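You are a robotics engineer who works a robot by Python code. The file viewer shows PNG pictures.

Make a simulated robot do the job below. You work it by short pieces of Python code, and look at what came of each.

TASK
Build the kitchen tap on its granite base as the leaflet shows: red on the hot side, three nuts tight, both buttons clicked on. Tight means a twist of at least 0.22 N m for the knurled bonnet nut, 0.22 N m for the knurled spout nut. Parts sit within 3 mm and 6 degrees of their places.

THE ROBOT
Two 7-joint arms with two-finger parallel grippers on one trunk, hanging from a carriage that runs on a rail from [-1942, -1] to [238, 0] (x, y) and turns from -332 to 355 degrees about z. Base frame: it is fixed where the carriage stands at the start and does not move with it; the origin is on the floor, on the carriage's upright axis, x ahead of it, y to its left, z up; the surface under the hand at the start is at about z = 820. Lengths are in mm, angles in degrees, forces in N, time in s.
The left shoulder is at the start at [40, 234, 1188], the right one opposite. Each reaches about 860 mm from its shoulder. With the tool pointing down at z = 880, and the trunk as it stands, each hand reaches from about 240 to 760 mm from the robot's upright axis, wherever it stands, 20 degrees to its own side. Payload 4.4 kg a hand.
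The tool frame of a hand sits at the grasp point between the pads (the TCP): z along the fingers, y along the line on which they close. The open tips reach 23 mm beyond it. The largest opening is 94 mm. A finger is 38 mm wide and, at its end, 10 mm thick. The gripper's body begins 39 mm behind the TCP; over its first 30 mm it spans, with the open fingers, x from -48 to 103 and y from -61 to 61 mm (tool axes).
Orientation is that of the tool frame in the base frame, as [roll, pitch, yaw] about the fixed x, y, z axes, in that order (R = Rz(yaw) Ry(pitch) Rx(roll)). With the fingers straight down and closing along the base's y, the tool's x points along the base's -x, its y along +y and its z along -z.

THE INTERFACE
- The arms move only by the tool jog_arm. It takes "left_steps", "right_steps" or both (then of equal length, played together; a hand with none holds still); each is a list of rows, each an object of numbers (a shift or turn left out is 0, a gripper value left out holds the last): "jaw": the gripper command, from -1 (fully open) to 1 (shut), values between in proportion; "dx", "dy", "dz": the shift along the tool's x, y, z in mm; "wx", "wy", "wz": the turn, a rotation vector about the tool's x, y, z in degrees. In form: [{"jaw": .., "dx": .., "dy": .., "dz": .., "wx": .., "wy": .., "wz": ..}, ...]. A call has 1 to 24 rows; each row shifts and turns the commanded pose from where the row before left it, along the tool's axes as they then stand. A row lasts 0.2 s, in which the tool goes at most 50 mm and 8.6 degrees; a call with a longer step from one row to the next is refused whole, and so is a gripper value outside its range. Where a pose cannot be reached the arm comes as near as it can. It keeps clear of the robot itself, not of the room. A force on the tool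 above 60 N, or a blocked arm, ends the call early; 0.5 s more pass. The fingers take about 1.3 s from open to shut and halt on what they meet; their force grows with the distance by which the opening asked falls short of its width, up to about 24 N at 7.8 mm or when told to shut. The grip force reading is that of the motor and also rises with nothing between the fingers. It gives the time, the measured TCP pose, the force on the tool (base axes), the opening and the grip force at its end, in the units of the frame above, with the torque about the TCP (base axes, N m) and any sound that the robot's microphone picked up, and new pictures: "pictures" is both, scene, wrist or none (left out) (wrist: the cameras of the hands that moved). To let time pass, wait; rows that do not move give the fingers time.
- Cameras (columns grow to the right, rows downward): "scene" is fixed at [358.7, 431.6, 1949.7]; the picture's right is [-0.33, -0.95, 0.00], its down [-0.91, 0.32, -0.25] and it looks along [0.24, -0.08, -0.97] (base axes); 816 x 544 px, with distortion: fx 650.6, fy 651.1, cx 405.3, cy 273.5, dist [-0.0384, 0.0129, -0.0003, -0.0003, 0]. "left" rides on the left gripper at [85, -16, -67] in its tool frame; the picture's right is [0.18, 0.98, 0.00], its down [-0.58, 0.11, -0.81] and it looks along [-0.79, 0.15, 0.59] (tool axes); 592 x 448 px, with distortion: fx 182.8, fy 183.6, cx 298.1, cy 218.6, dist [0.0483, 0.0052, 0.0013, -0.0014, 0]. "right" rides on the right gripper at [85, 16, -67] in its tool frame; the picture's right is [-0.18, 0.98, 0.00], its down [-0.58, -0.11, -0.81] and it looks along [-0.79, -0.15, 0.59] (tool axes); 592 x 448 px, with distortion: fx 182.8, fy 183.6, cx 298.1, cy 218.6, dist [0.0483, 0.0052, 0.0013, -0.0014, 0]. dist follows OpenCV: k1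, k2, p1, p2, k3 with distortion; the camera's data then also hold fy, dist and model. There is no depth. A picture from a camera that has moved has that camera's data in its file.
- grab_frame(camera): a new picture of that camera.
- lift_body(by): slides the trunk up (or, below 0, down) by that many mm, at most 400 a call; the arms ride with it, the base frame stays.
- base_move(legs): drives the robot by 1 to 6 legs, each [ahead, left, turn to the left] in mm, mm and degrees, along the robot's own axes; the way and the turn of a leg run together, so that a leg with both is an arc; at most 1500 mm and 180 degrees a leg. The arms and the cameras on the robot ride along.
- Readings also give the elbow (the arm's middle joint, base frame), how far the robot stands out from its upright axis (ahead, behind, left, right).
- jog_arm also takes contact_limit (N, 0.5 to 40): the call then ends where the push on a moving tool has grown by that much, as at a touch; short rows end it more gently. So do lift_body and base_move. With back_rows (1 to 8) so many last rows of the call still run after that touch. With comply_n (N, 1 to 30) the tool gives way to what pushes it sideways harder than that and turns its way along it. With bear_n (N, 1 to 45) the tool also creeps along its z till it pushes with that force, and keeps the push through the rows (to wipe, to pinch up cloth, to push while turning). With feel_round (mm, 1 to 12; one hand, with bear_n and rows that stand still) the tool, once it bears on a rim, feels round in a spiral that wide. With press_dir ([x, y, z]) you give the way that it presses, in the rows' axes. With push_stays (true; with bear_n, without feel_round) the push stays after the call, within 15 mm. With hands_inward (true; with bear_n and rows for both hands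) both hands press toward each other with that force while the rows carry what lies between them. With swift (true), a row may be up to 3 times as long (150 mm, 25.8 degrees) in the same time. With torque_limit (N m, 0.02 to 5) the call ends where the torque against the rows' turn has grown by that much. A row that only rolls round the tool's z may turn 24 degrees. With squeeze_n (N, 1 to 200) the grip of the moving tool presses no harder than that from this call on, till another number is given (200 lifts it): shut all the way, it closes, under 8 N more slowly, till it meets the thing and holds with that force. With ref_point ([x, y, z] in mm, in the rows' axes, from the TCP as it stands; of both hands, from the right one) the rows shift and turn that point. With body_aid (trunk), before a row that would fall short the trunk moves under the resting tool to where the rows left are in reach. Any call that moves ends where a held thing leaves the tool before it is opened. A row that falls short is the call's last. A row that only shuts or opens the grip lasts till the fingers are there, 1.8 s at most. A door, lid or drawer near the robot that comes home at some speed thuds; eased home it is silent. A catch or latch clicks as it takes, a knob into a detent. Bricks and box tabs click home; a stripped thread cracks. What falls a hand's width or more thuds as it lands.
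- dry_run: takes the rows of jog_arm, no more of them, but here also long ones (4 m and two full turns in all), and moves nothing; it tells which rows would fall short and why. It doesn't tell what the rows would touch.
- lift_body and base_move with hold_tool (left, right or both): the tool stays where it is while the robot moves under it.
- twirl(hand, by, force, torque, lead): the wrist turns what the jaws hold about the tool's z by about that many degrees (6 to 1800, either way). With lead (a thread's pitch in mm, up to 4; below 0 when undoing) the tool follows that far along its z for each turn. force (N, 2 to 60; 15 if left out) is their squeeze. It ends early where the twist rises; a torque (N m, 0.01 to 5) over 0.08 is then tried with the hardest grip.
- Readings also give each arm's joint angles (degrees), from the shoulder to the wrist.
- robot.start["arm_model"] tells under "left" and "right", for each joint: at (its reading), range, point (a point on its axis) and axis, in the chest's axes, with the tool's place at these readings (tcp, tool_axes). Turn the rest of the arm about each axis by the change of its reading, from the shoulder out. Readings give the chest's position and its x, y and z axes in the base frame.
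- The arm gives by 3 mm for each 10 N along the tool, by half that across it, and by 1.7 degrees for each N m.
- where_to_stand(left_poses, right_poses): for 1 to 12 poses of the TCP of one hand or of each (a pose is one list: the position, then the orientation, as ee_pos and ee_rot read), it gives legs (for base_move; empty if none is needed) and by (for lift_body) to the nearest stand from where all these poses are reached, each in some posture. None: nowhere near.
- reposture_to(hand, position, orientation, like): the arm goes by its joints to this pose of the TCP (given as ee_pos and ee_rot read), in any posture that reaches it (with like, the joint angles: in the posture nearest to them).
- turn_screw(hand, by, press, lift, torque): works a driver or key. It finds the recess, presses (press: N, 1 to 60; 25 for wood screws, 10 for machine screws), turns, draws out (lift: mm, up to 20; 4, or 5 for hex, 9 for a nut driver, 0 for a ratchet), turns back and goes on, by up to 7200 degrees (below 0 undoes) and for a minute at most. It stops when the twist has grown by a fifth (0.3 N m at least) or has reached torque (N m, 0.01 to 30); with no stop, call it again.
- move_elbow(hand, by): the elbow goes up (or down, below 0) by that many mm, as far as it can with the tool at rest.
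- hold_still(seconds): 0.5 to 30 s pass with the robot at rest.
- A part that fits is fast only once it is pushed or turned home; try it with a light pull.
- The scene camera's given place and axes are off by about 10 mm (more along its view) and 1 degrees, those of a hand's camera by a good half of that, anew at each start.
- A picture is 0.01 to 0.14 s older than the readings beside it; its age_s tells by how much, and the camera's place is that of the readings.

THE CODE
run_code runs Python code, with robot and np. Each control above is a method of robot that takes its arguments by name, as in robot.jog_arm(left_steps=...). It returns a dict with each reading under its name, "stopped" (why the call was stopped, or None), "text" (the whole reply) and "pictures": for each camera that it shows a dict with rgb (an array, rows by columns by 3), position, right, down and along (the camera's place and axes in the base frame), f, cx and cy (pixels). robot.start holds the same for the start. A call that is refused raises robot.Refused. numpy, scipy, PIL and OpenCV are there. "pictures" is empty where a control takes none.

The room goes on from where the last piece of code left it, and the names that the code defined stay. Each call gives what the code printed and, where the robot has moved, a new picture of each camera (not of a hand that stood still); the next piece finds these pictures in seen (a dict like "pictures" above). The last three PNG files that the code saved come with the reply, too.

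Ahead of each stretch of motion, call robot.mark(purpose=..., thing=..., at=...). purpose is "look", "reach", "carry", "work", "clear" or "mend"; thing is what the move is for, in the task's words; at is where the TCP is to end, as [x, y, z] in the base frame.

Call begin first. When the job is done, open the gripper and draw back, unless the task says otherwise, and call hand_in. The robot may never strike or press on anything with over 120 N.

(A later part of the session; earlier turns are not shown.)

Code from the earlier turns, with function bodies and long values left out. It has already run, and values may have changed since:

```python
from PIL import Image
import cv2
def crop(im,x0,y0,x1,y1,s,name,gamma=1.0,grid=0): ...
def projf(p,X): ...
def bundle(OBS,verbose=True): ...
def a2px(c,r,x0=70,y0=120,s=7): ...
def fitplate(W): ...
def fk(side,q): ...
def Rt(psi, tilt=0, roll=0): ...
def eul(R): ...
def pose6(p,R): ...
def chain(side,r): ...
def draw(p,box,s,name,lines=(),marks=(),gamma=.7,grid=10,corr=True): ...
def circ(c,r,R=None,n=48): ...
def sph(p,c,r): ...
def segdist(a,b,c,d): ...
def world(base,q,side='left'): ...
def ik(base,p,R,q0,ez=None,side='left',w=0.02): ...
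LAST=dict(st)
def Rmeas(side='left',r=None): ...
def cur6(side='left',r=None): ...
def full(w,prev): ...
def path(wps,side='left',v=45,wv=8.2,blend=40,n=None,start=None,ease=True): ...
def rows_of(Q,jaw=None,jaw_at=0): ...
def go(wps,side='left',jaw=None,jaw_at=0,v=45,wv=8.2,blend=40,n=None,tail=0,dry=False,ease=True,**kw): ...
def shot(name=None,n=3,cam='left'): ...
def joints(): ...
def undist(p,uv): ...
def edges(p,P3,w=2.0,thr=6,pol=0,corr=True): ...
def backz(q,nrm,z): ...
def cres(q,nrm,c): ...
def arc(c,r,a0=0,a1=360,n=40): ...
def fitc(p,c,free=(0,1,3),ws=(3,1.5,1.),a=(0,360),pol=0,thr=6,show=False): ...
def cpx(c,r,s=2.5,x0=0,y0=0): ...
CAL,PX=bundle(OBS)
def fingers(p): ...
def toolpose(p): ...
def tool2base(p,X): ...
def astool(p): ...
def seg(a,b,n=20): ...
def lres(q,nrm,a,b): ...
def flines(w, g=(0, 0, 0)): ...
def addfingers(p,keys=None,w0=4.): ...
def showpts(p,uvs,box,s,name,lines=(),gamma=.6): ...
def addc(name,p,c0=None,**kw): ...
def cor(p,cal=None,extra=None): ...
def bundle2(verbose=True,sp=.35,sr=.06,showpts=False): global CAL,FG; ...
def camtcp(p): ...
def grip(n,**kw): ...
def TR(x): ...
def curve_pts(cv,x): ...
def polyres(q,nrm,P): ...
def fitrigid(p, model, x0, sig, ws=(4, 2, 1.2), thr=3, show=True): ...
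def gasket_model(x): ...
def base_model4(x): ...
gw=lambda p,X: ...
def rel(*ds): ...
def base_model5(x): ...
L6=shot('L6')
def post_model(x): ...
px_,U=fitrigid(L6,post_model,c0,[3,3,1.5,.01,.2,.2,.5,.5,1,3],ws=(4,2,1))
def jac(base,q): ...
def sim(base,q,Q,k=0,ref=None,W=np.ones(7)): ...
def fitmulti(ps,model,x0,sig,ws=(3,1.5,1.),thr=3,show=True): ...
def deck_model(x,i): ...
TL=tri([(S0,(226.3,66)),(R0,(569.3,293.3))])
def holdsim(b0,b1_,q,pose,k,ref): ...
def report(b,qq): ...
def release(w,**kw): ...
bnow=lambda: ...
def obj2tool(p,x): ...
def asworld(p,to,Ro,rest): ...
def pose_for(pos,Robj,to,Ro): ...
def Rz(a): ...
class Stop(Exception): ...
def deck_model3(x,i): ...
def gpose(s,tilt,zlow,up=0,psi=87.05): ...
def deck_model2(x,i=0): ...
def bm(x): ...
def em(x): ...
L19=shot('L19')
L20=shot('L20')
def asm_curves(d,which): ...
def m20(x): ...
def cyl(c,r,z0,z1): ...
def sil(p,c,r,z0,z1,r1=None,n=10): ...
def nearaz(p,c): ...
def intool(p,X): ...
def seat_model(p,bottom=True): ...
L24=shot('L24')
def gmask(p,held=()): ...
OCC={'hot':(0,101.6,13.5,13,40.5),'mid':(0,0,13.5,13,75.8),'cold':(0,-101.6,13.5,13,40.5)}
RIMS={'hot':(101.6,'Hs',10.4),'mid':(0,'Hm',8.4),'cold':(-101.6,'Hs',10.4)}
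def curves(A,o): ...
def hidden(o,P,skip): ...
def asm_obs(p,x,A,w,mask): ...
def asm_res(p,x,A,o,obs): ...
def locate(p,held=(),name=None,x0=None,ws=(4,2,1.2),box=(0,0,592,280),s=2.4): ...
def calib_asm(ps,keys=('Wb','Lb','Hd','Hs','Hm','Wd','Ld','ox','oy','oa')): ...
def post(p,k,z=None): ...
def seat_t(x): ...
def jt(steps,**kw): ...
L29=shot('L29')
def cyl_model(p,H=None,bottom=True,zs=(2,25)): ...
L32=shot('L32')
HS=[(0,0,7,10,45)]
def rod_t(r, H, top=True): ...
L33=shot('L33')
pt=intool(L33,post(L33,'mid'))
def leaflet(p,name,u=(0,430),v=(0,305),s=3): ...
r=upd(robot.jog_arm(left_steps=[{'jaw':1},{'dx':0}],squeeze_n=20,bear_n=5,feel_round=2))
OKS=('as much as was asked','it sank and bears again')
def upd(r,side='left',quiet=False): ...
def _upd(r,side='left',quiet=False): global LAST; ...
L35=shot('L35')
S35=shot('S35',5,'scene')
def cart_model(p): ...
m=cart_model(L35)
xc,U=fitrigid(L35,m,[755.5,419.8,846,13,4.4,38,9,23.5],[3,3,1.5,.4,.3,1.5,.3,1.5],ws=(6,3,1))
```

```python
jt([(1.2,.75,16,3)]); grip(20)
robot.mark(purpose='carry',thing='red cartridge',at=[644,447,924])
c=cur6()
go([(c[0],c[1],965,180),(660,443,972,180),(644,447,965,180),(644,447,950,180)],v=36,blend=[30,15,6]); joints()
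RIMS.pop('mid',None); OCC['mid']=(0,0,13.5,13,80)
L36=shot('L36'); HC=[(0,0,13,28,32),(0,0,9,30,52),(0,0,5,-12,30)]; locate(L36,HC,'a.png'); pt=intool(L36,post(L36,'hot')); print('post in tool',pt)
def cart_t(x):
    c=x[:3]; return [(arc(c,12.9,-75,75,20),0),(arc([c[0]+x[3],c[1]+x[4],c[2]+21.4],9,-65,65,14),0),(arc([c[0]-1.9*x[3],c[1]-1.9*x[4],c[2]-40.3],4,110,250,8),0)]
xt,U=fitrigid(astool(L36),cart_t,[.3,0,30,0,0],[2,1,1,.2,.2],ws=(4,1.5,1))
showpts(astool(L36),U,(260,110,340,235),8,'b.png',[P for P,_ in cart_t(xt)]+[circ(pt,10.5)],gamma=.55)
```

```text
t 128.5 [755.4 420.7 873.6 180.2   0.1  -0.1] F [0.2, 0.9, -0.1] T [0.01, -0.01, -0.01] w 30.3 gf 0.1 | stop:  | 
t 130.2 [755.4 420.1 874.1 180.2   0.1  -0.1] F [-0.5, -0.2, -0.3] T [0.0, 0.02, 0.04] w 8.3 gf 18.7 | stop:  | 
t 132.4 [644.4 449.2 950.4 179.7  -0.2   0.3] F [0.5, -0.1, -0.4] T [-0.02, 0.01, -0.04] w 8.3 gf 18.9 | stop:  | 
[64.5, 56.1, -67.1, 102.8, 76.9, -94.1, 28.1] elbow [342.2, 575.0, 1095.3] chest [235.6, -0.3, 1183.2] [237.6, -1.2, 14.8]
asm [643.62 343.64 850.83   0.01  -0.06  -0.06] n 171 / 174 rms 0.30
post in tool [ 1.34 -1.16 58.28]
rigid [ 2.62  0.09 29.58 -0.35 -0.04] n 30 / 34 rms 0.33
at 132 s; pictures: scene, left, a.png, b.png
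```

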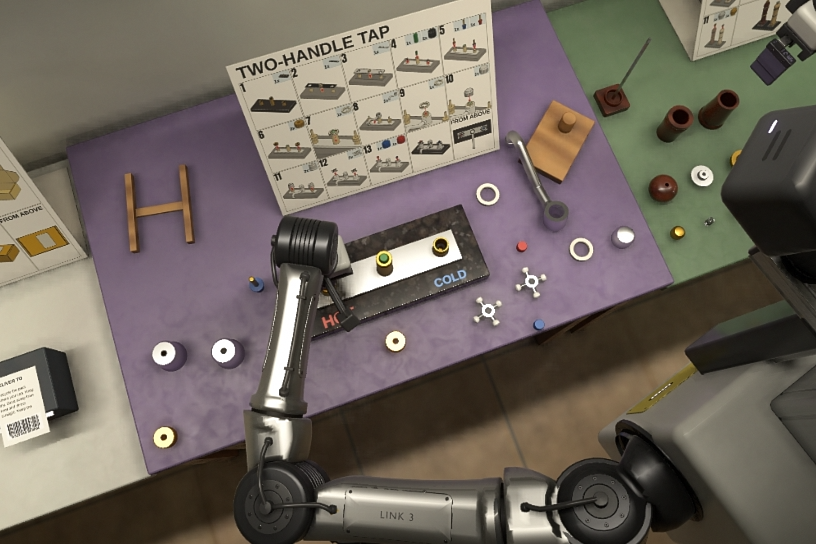

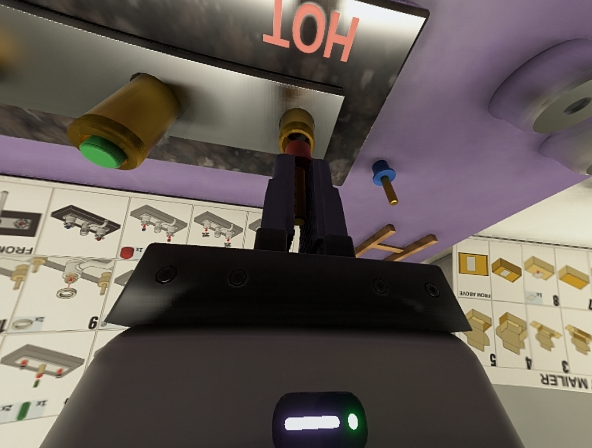

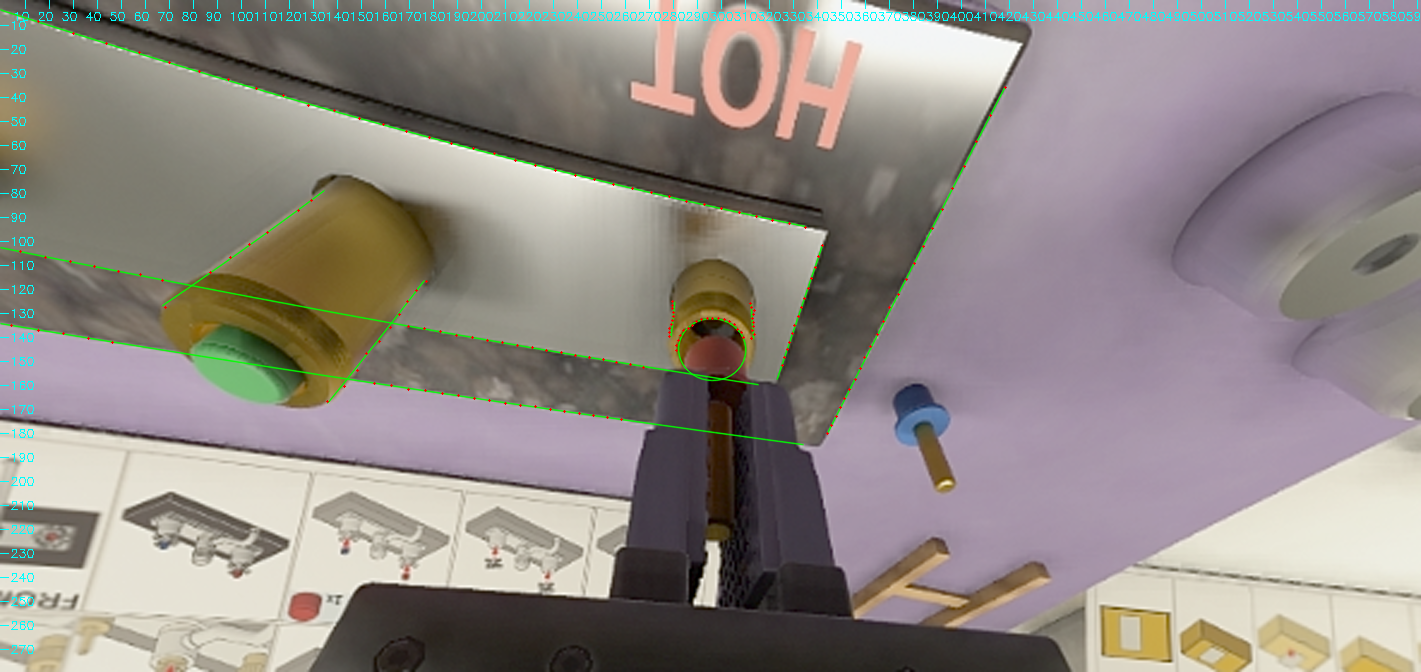

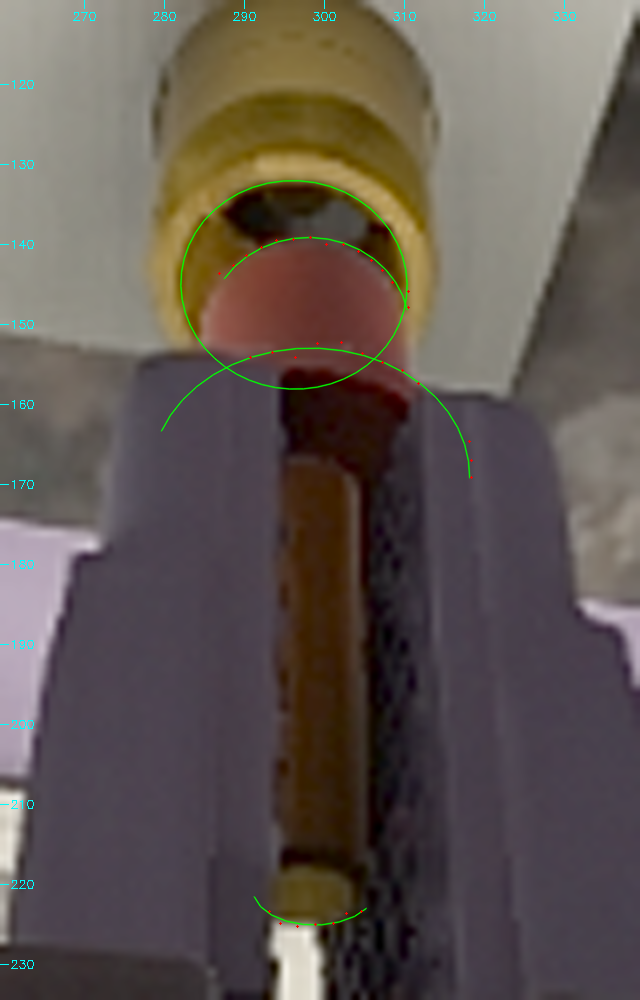

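```python
def cart_t(x):
    c=x[:3]; return [(arc(c,12.9,-22,8,6),-1),(arc([c[0]+x[3],c[1]+x[4],c[2]+21.4],9,-60,60,14),0),(arc(c,4.4,-50,40,6),1),(arc([c[0]-1.9*x[3],c[1]-1.9*x[4],c[2]-40.3],4,140,220,8),0)]
def cart_t(x):
    c=x[:3]; return [(arc(c,12.9,-22,8,6),0),(arc([c[0]+x[3],c[1]+x[4],c[2]+21.4],9,-60,60,14),0),(arc(c,4.4,-50,40,6),0),(arc([c[0]-1.9*x[3],c[1]-1.9*x[4],c[2]-40.3],4,140,220,8),0)]
for z0 in (29,30,31):
    xt,U=fitrigid(astool(L36),cart_t,[1.2,0,z0,0,0],[2,1,.3,.5,.2],ws=(2,1.2,1))
xt,U=fitrigid(astool(L36),cart_t,[1.2,0,30,0,0],[2,1,1,.5,.2],ws=(2,1.2,1))
showpts(astool(L36),U,(260,110,340,235),8,'b.png',[P for P,_ in cart_t(xt)]+[circ(pt,10.5)],gamma=.55)
```

```text
rigid [ 1.32 -0.03 29.    1.19 -0.1 ] n 31 / 32 rms 0.34
rigid [ 2.03 -0.11 30.03 -0.12 -0.01] n 25 / 30 rms 0.27
rigid [ 1.2  -0.04 30.97  0.16 -0.  ] n 25 / 29 rms 0.25
rigid [-4.44  0.78 37.23  2.14 -0.05] n 31 / 33 rms 0.24
at 132 s; pictures: b.png
```

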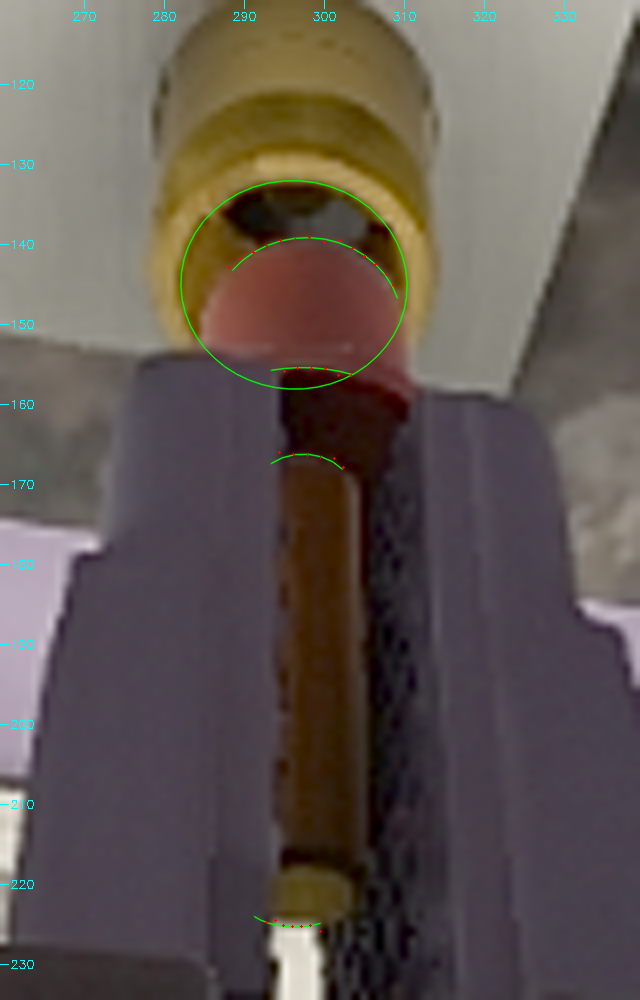

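```python
def feel(n=5,w=2.5,**kw): return upd(robot.jog_arm(left_steps=[{'dx':0},{'dx':0}],bear_n=n,feel_round=w,**kw))
def insert(dx,dy,total,short=3.5,lim=4.5,first=2.5,push=5,w=2.5,step=4):
    z0=cur6()[2]; r=jt([(dx,dy,first,1),(0,0,total-first,max(1,int(np.ceil((total-first)/step))))],contact_limit=lim)
    went=z0-cur6()[2]; print('went %.1f of %.1f'%(went,total))
    if r['stopped'] and went<total-short: r=feel(push,w); print('went %.1f'%(z0-cur6()[2]))
    return r
insert(0,-1.0,28,short=6)
L37=shot('L37'); locate(L37,HC); print('post in tool',intool(L37,post(L37,'hot')))
crop(L37,250,110,350,230,7,'a.png',.5,10)
```

```text
t 133.6 [644.6 447.4 943.6 179.7  -0.2   0.3] F [-0.7, 0.8, 0.2] T [0.06, 0.04, 0.0] w 8.3 gf 18.3 | stop: stopped in row 4 (left hand): the force on the tool changed by as much as was asked | 
went 6.8 of 28.0
t 152.3 [645.   447.8  925.1  181.99  -1.1    0.3 ] F [0.8, -1.6, 5.2] T [-0.04, -0.04, -0.02] w 8.3 gf 18.8 | stop:  | the left tool went since the first touch: [0.3, 0.9, -0.2]
went 25.3
asm [643.76 345.3  851.96  -0.05   0.02  -0.1 ] n 116 / 119 rms 0.25
post in tool [ 1.78 -0.29 34.27]
at 152 s; pictures: scene, left, a.png
```

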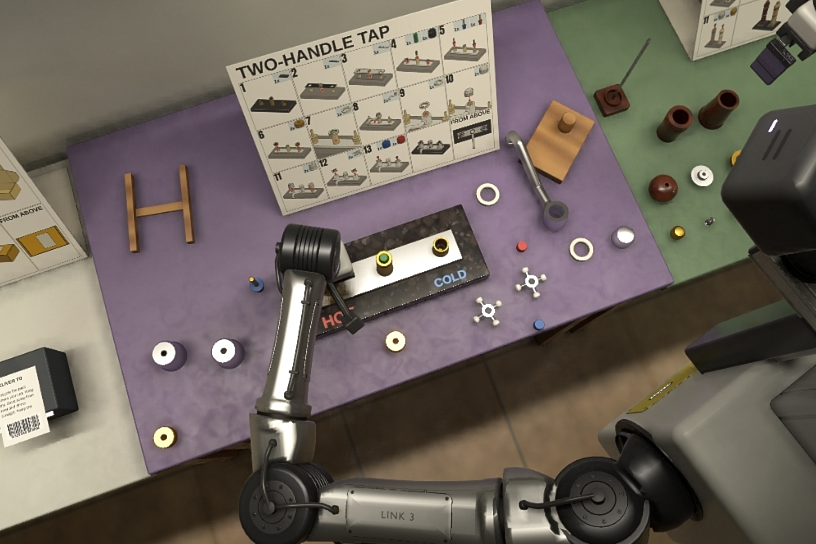

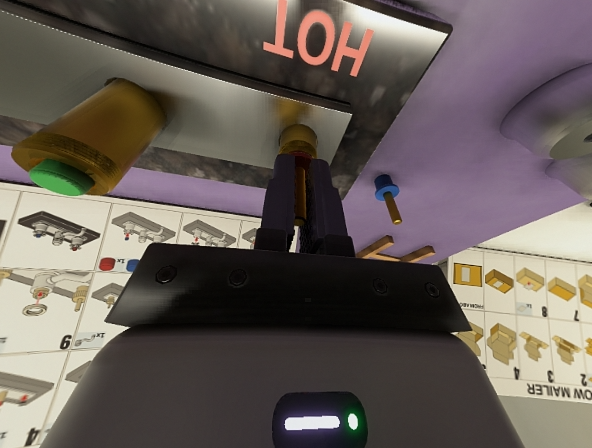

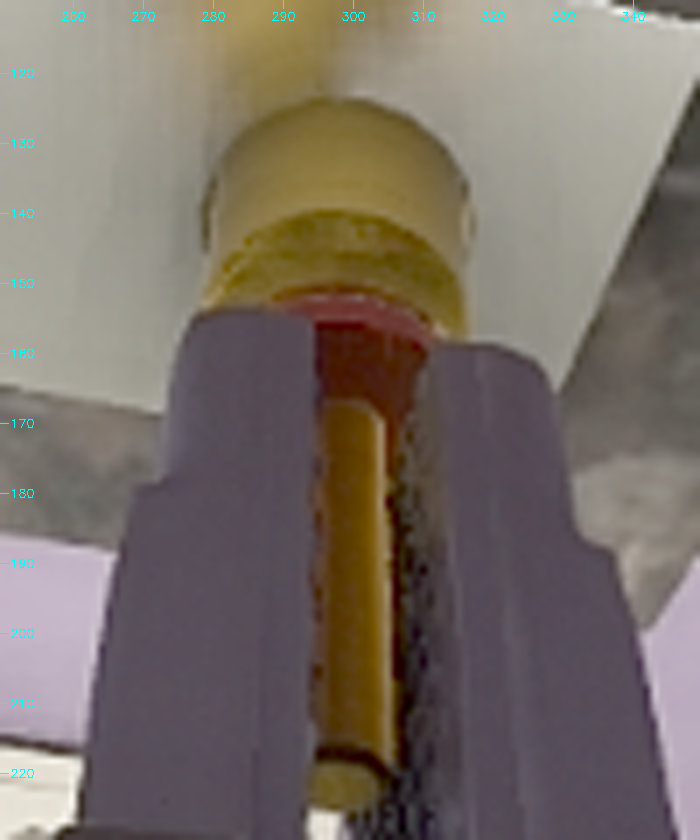

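```python
robot.mark(purpose='clear',thing='red cartridge',at=[645,448,975])
release(30)
robot.mark(purpose='reach',thing='blue cartridge',at=[697.8,563.6,874])
go([(644.5,447.5,978,180),(692,552,965,180),(697.8,563.6,935,180),(697.8,563.6,890,180)],v=36,blend=[12,30,12]); joints()
L38=shot('L38'); S38=shot('S38',5,'scene')
m=cart_model(L38); xc2,U=fitrigid(L38,m,[697.8,563.6,843,12.9,4.4,40.3,9,21.4],[3,3,1.2,.2,.2,.5,.2,.5],ws=(6,3,1)); pc=intool(L38,xc2[:3]); print(pc)
showpts(L38,U,(240,110,350,230),7,'a.png',[P for P,_ in m(xc2)],gamma=.6)
hp=[644.2,447]
draw(L38,(0,150,200,330),6,'b.png',[circ(hp+[z],r) for z,r in((891.6,13),(894.6,13),(934.8,4.4))],gamma=.6)
```

```text
t 153.7 [644.9  447.9  925.1  181.99  -0.9    0.4 ] F [0.3, 0.3, 0.6] T [0.01, 0.01, -0.01] w 30.4 gf 0.1 | stop:  | 
t 155.9 [699.5 564.1 889.2 178.9  -0.    0.1] F [1.0, -0.7, 0.0] T [-0.01, 0.0, 0.03] w 30.4 gf 0.1 | stop:  | 
[63.0, 50.1, -66.3, 72.4, 73.3, -87.1, 3.1] elbow [371.4, 557.1, 1076.9] chest [235.0, -0.5, 1184.2] [237.6, -1.2, 14.8]
rigid [697.91 563.45 842.76  12.77   4.39  40.2    9.06  22.56] n 73 / 79 rms 0.23
[ 2.39 -1.03 46.29]
at 156 s; pictures: scene, left, a.png, b.png
```

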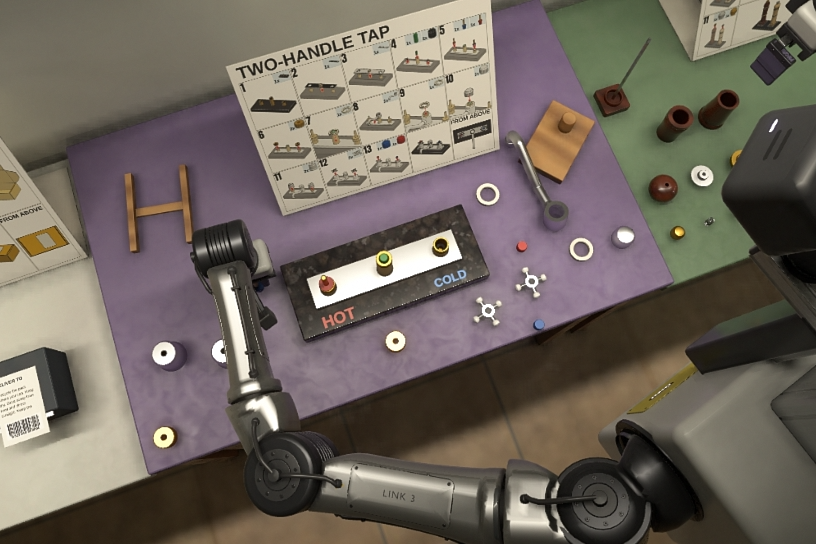

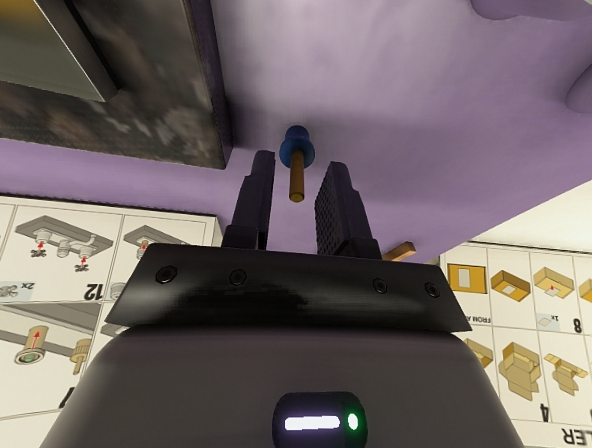

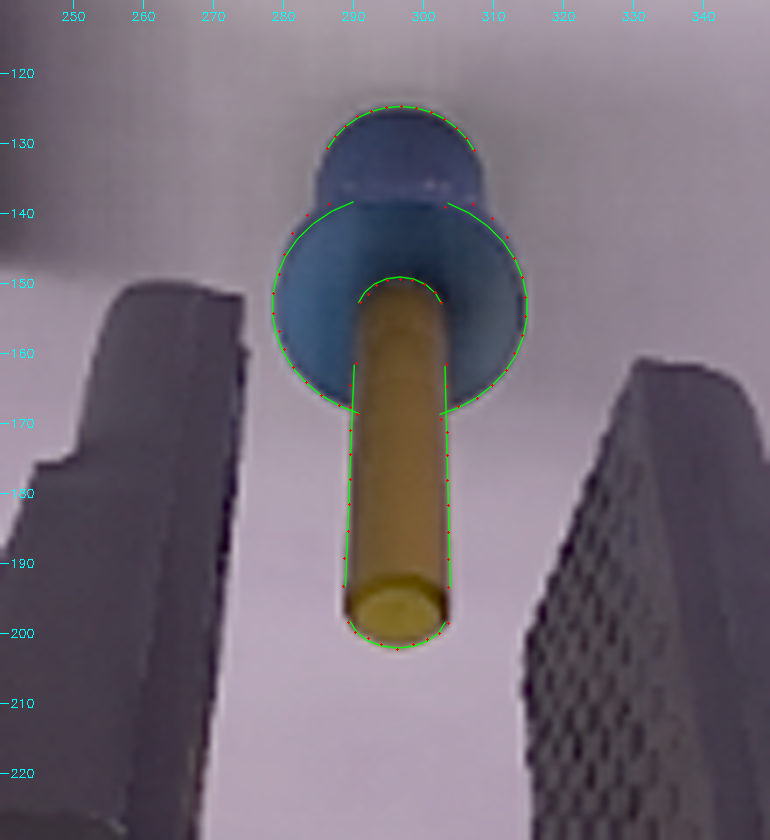

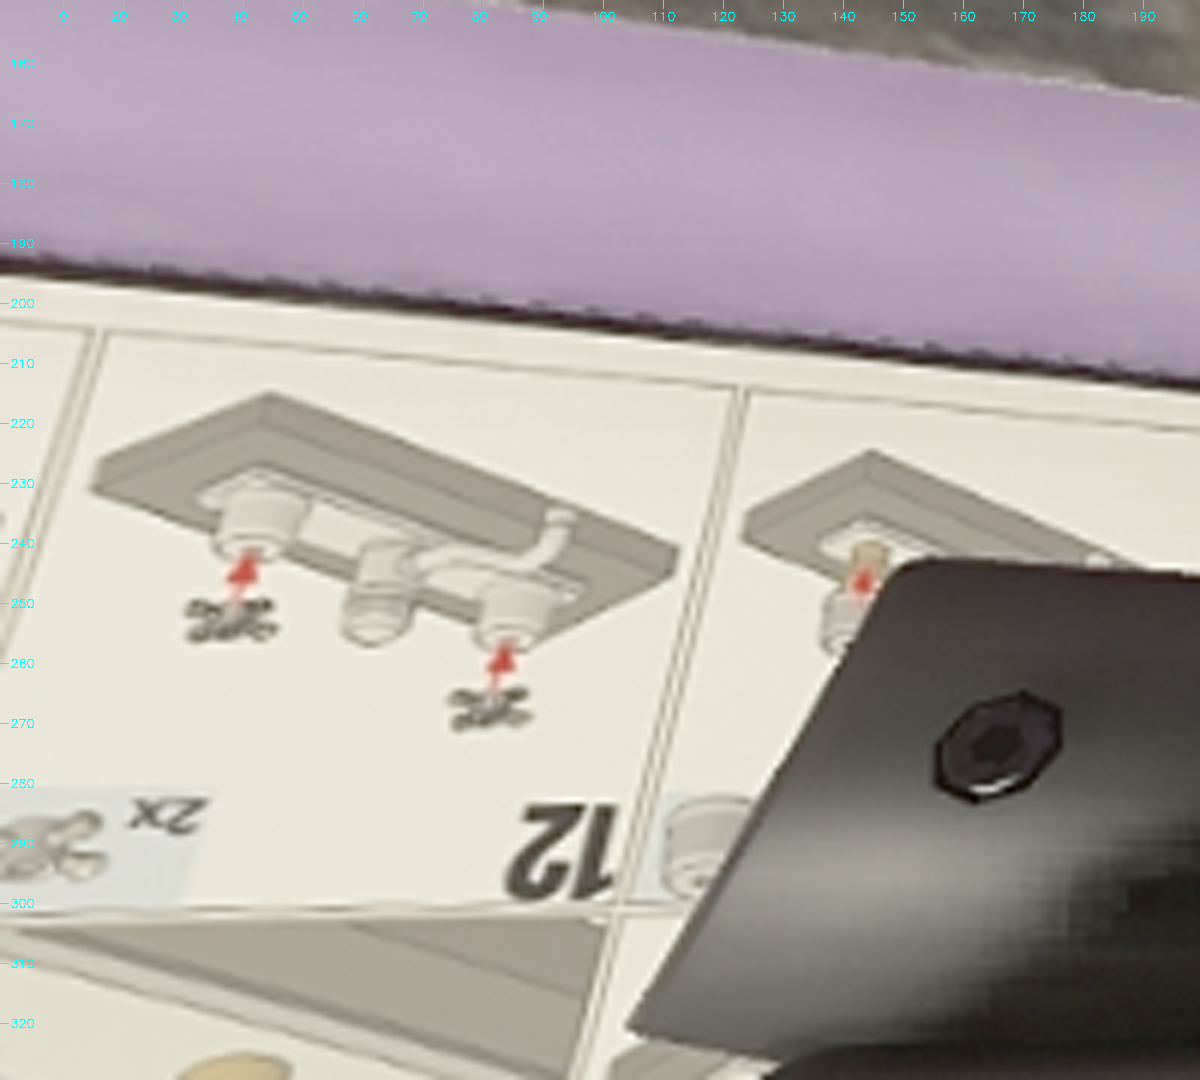

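```python
jt([(2.4,-1,15.5,3)])
L39=shot('L39'); m=cart_model(L39); xc3,U=fitrigid(L39,m,xc2,[3,3,1.2,.05,.05,.1,.05,.1],ws=(4,2,1)); pc=intool(L39,xc3[:3]); print(pc)
grip(20)
robot.mark(purpose='carry',thing='blue cartridge',at=[644,244,925])
c=cur6()
go([(c[0],c[1],945,180),(700,290,968,180),(644,244,968,180),(644,244,950,180)],v=42,blend=[30,50,8]); joints()
RIMS.pop('hot',None); OCC['hot']=(0,101.6,13.5,13,43.5); OCC['hots']=(0,101.6,4.5,43,84)
L40=shot('L40'); locate(L40,HC,'a.png'); pt=intool(L40,post(L40,'cold')); print('post in tool',pt)
xt,U=fitrigid(astool(L40),cart_t,[pc[0],0,pc[2],0,0],[2,1,.2,.3,.2],ws=(3,1.5,1))
showpts(astool(L40),U,(260,110,340,235),8,'b.png',[P for P,_ in cart_t(xt)]+[circ(pt,10.5)],gamma=.55)
```

```text
t 157.0 [695.4 562.3 873.5 178.9  -0.    0. ] F [-0.1, 0.5, 0.1] T [-0.01, -0.01, 0.01] w 30.4 gf 0.0 | stop:  | 
rigid [697.37 563.25 844.2   12.73   4.45  40.21   9.07  22.58] n 73 / 74 rms 0.23
[-2.2   1.22 31.22]
t 158.4 [695.2 562.4 873.6 178.9  -0.1   0. ] F [-0.3, 0.0, -0.8] T [-0.01, 0.02, -0.02] w 8.3 gf 18.4 | stop:  | 
t 161.2 [645.7 244.4 951.8 179.8  -0.1   0.1] F [-0.5, 0.0, -0.1] T [0.02, 0.05, 0.01] w 8.3 gf 18.1 | stop:  | 
[66.9, 35.8, -72.9, 113.3, 73.9, -99.9, 58.0] elbow [453.1, 501.3, 1063.9] chest [234.1, 0.1, 1183.8] [237.6, -1.2, 14.8]
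asm [642.84 345.9  851.73   0.09   0.02   0.06] n 218 / 221 rms 0.31
post in tool [ 2.57 -0.56 59.43]
rigid [-1.24 -0.09 31.2   0.33 -0.04] n 25 / 27 rms 0.26
at 161 s; pictures: scene, left, a.png, b.png
```

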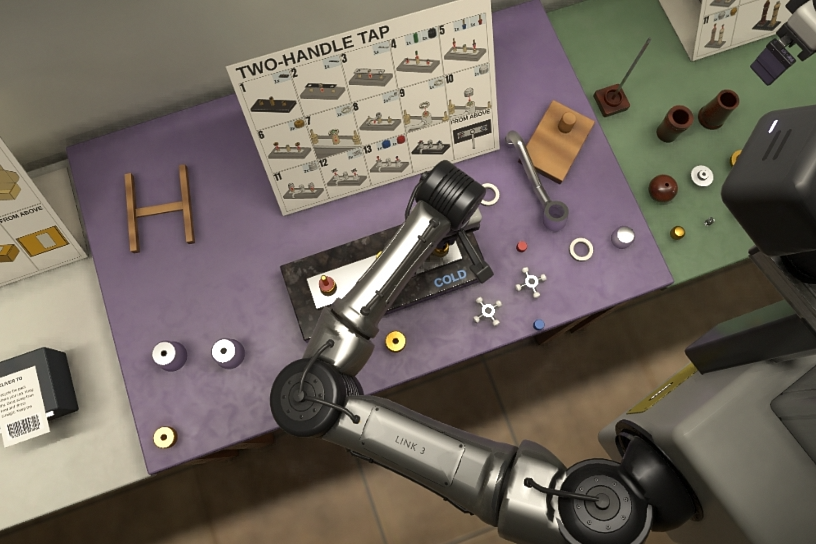

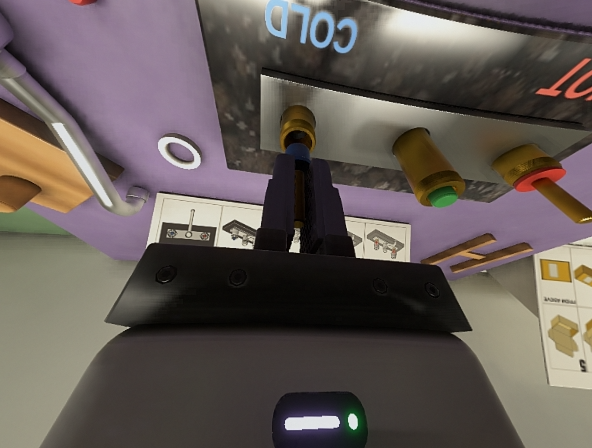

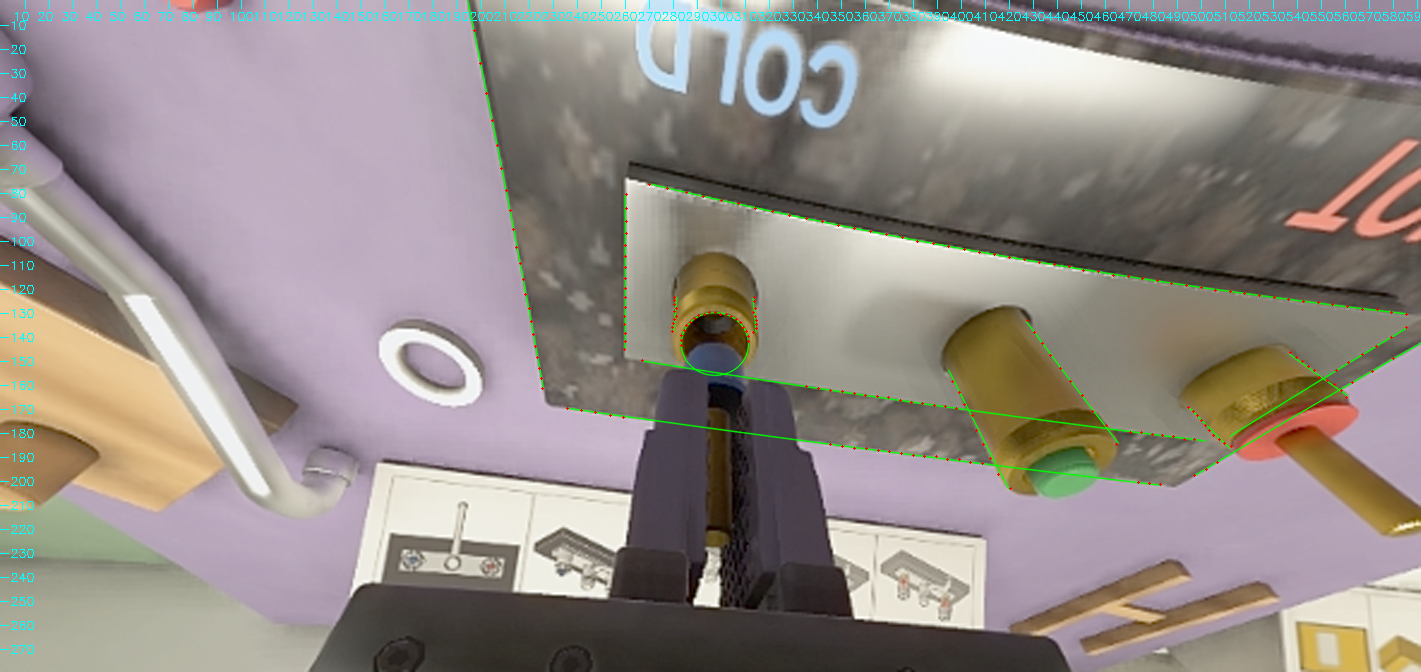

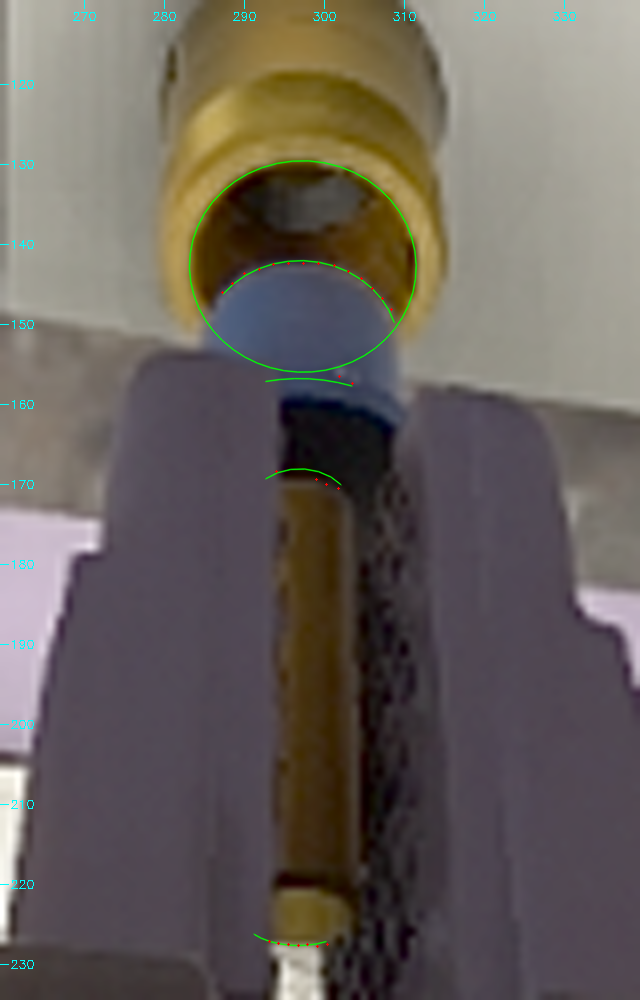

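```python
jt([(3,-.4,1.2,1),(1.2,-.1,2.3,1)])
L41=shot('L41'); locate(L41,HC); pt=intool(L41,post(L41,'cold')); print('post in tool',pt)
e=np.array([pt[0]+1.9,pt[1]+.1]); print(e)
if np.linalg.norm(e)<2.2:
    tot=pt[2]-34.3+2
    z0=cur6()[2]; jt([(e[0]*.8,e[1]*.8,1,1),(0,0,tot-1,6)],contact_limit=10); print('went',z0-cur6()[2],'of',tot)
L42=shot('L42'); locate(L42,HC); print('post in tool',intool(L42,post(L42,'cold')))
crop(L42,250,110,350,230,7,'a.png',.5,10)
```

```text
t 162.1 [642.  242.  947.5 179.8  -0.    0.1] F [0.4, 0.3, -1.1] T [-0.01, 0.03, -0.02] w 8.3 gf 18.1 | stop:  | 
asm [642.61 345.46 851.83   0.15   0.02   0.12] n 198 / 200 rms 0.30
post in tool [-1.53  0.48 55.34]
[0.37 0.58]
t 163.8 [642.4 244.1 925.5 179.6  -0.2   0. ] F [1.6, 0.3, 6.5] T [-0.02, 0.02, 0.0] w 8.3 gf 18.6 | stop:  | 
went 22.0 of 23.044022582896936
asm [643.06 344.65 851.01   0.04  -0.07   0.1 ] n 162 / 164 rms 0.31
post in tool [-1.94 -0.25 34.15]
at 164 s; pictures: scene, left, a.png
```

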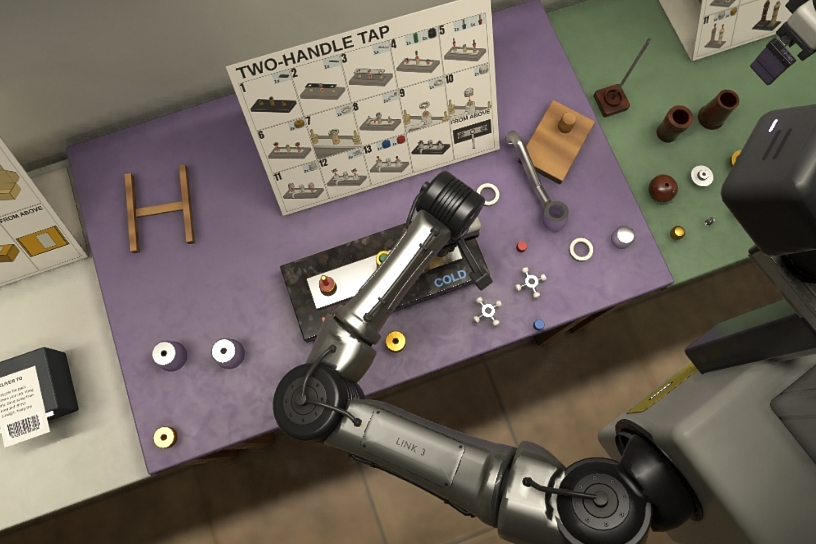

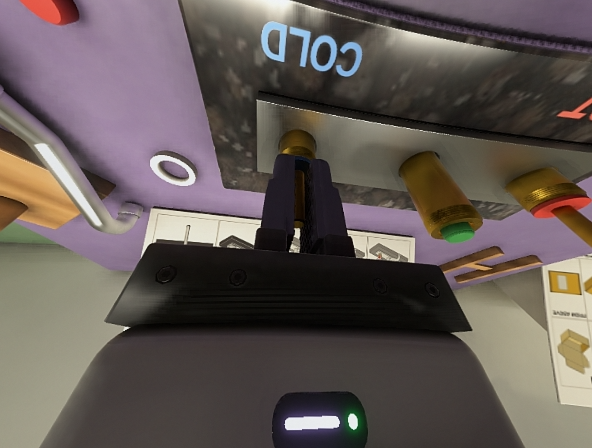

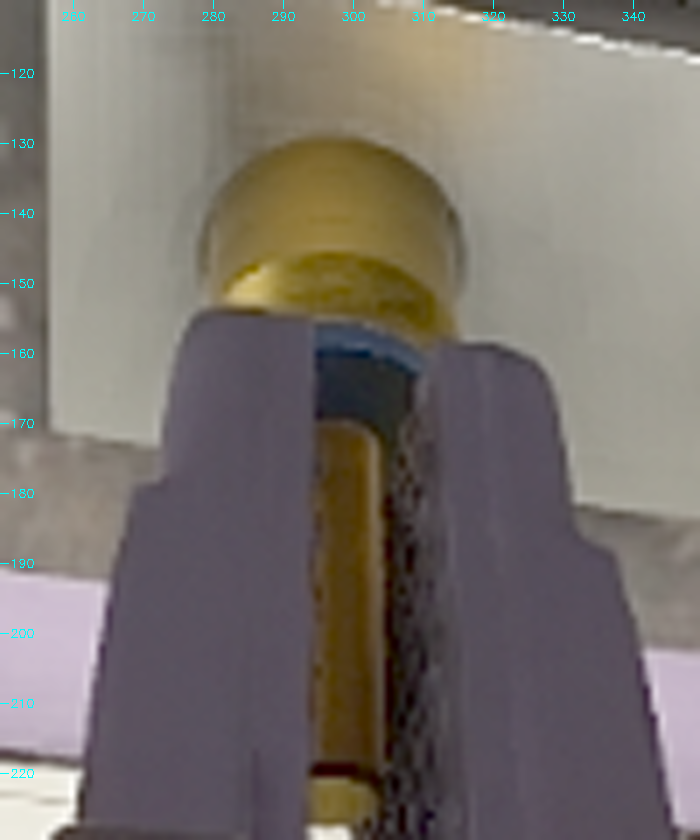

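```python
robot.mark(purpose='clear',thing='blue cartridge',at=[643,244,978])
release(52)
robot.mark(purpose='reach',thing='bonnet nut',at=[523,369,847])
go([(642.5,244,985,180),(540,345,955,180),(523,369,910,180),(523,369,866,180)],v=38,blend=[15,40,15]); joints()
L43=shot('L43'); S43=shot('S43',5,'scene')
def nut_model(p,sil_=True):
    def m(x):
        c=x[:3]; a=nearaz(p,c); cs=[(arc(c,x[3],a+90,a+270,24),0),(arc(c,x[4],n=24),0),(arc([c[0],c[1],c[2]-x[5]],x[3],a-70,a+70,20),0)]
        return cs
    return m
m=nut_model(L43); xn,U=fitrigid(L43,m,[523,369,836,18,5,14],[3,3,1.2,1,.5,1.5],ws=(6,3,1)); pn=intool(L43,xn[:3]); print(pn)
showpts(L43,U,(240,110,360,220),8,'a.png',[P for P,_ in m(xn)],gamma=.6)
# unwrap the thread of the middle post (L19) and the cold post (L6)
def unwrap(p,c,r=13,z=(-12,1),da=50,s=30):
    a0=nearaz(p,c); A,Z=np.meshgrid(np.radians(np.arange(a0-da,a0+da,np.degrees(1/s/r))),np.arange(z[1],z[0],-1/s)); P=np.stack([c[0]+r*np.cos(A),c[1]+r*np.sin(A),c[2]+Z],-1)
    uv=projf(cor(p),P).astype(np.float32); o=cv2.remap(p['rgb'],uv[...,0],uv[...,1],cv2.INTER_CUBIC).astype(float); o=(o-o.mean())*2.5+128; return np.clip(o,0,255).astype(np.uint8)
c19,_=fitc(L19,[643.3,345.5,927,8.5],ws=(8,4,2,1),show=True)
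Image.fromarray(np.hstack([unwrap(L19,c19),unwrap(L6,px_[:3])])).save('b.png')
```

```text
t 165.4 [642.1 244.1 925.3 179.6  -0.1   0. ] F [-0.3, -0.2, 0.8] T [0.01, 0.0, -0.02] w 52.5 gf 0.1 | stop:  | 
t 168.0 [520.2 366.3 864.2 180.2   0.3  -0.2] F [-0.4, 0.0, 0.2] T [0.01, 0.02, 0.01] w 52.5 gf 0.1 | stop:  | 
[54.2, 63.3, -77.9, 127.0, 65.4, -83.8, 48.6] elbow [286.9, 588.6, 1074.6] chest [233.0, -0.1, 1186.3] [237.6, -1.2, 14.8]
rigid [522.35 367.29 835.8   17.61   4.49  15.08] n 52 / 56 rms 0.29
[-3.    1.9  28.67]
fit [643.68 344.86 927.     8.88] n 40 / 40 rms 0.16
at 168 s; pictures: scene, left, a.png, b.png
```

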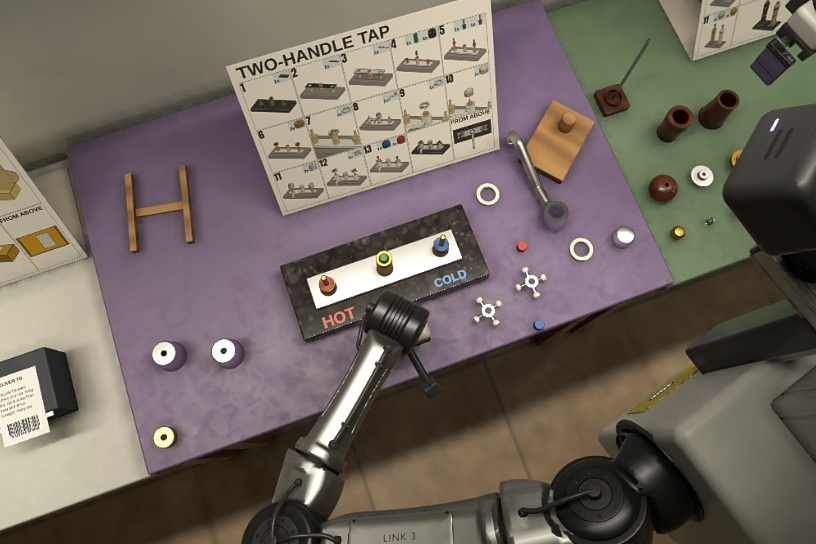

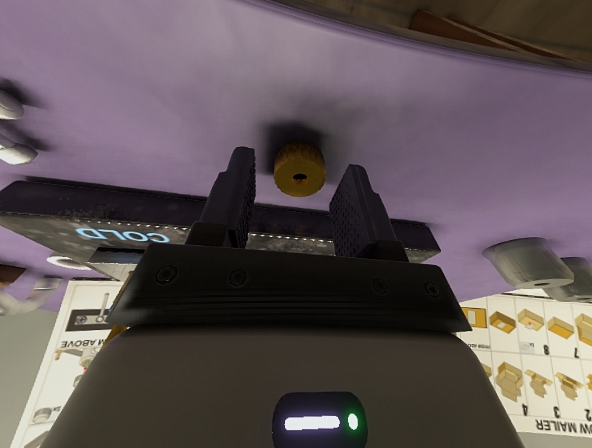

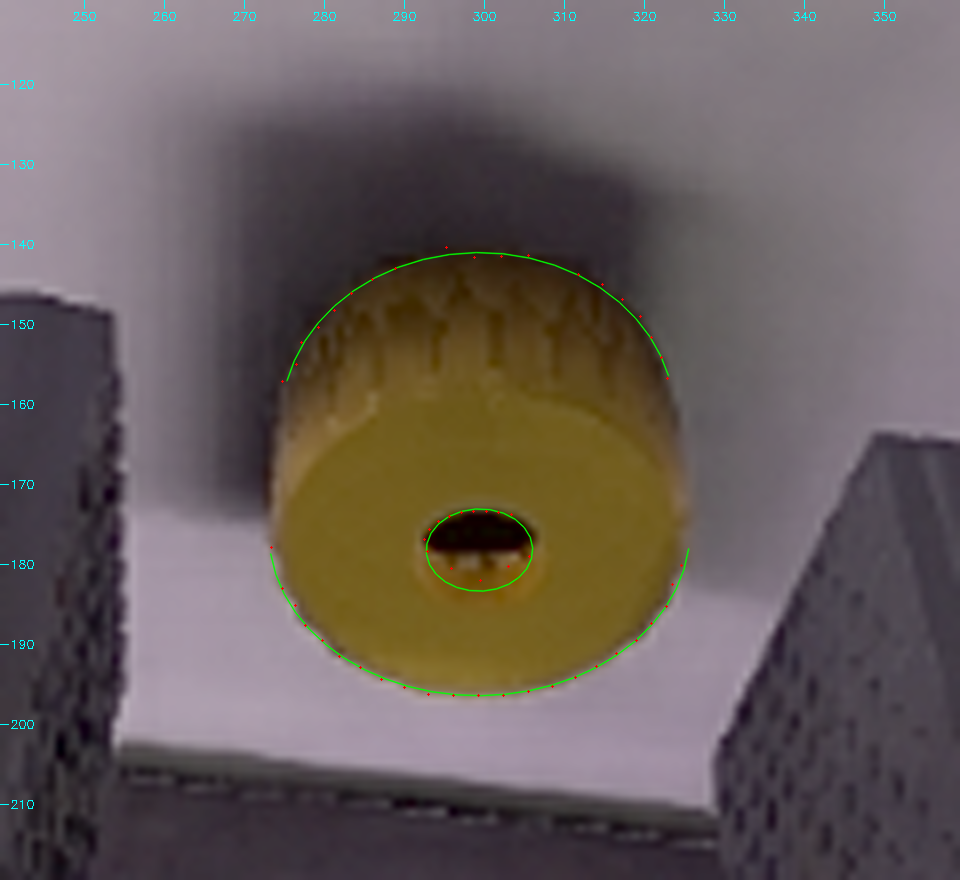

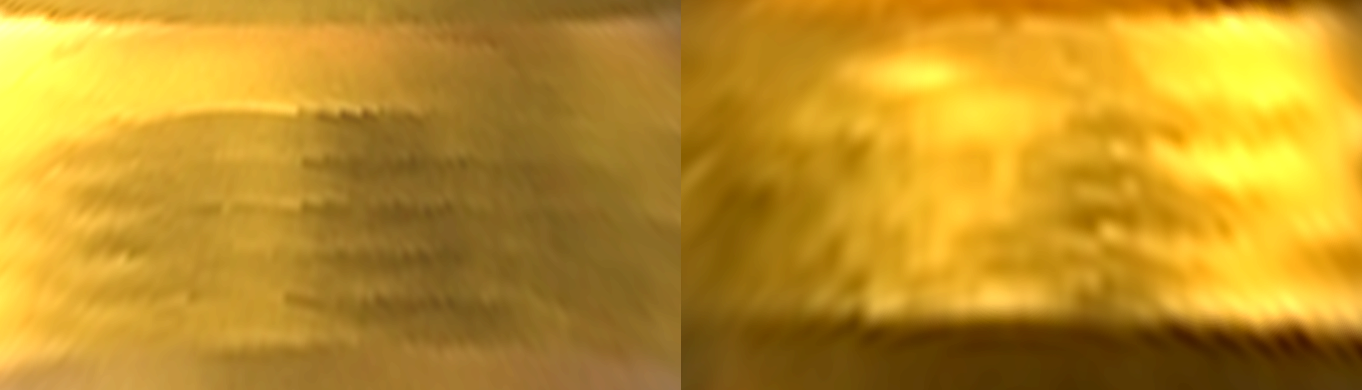

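```python
jt([(-2.6,1.7,6,1),(0,0,11,2)])
def nut_t(x): 
    c=x[:3]; return [(arc(c,17.5,95,265,24),0),(arc(c,5.2,n=24),0),(arc([c[0],c[1],c[2]+15],17.5,-65,65,20),0)]
L44=shot('L44'); xt,U=fitrigid(astool(L44),nut_t,[0,0,11.7],[2,2,.7],ws=(4,2,1))
showpts(astool(L44),U,(240,130,360,230),8,'a.png',[P for P,_ in nut_t(xt)],gamma=.55); print(camtcp(L44))
```

```text
t 169.0 [523.5 369.4 848.1 180.2   0.3  -0.2] F [-0.2, -0.9, 0.8] T [-0.01, 0.01, 0.01] w 52.5 gf 0.0 | stop:  | 
rigid [ 0.09 -0.19 11.34] n 48 / 61 rms 0.34
[525.21 368.84 846.15 180.1    0.39  -0.07]
at 169 s; pictures: scene, left, a.png
```

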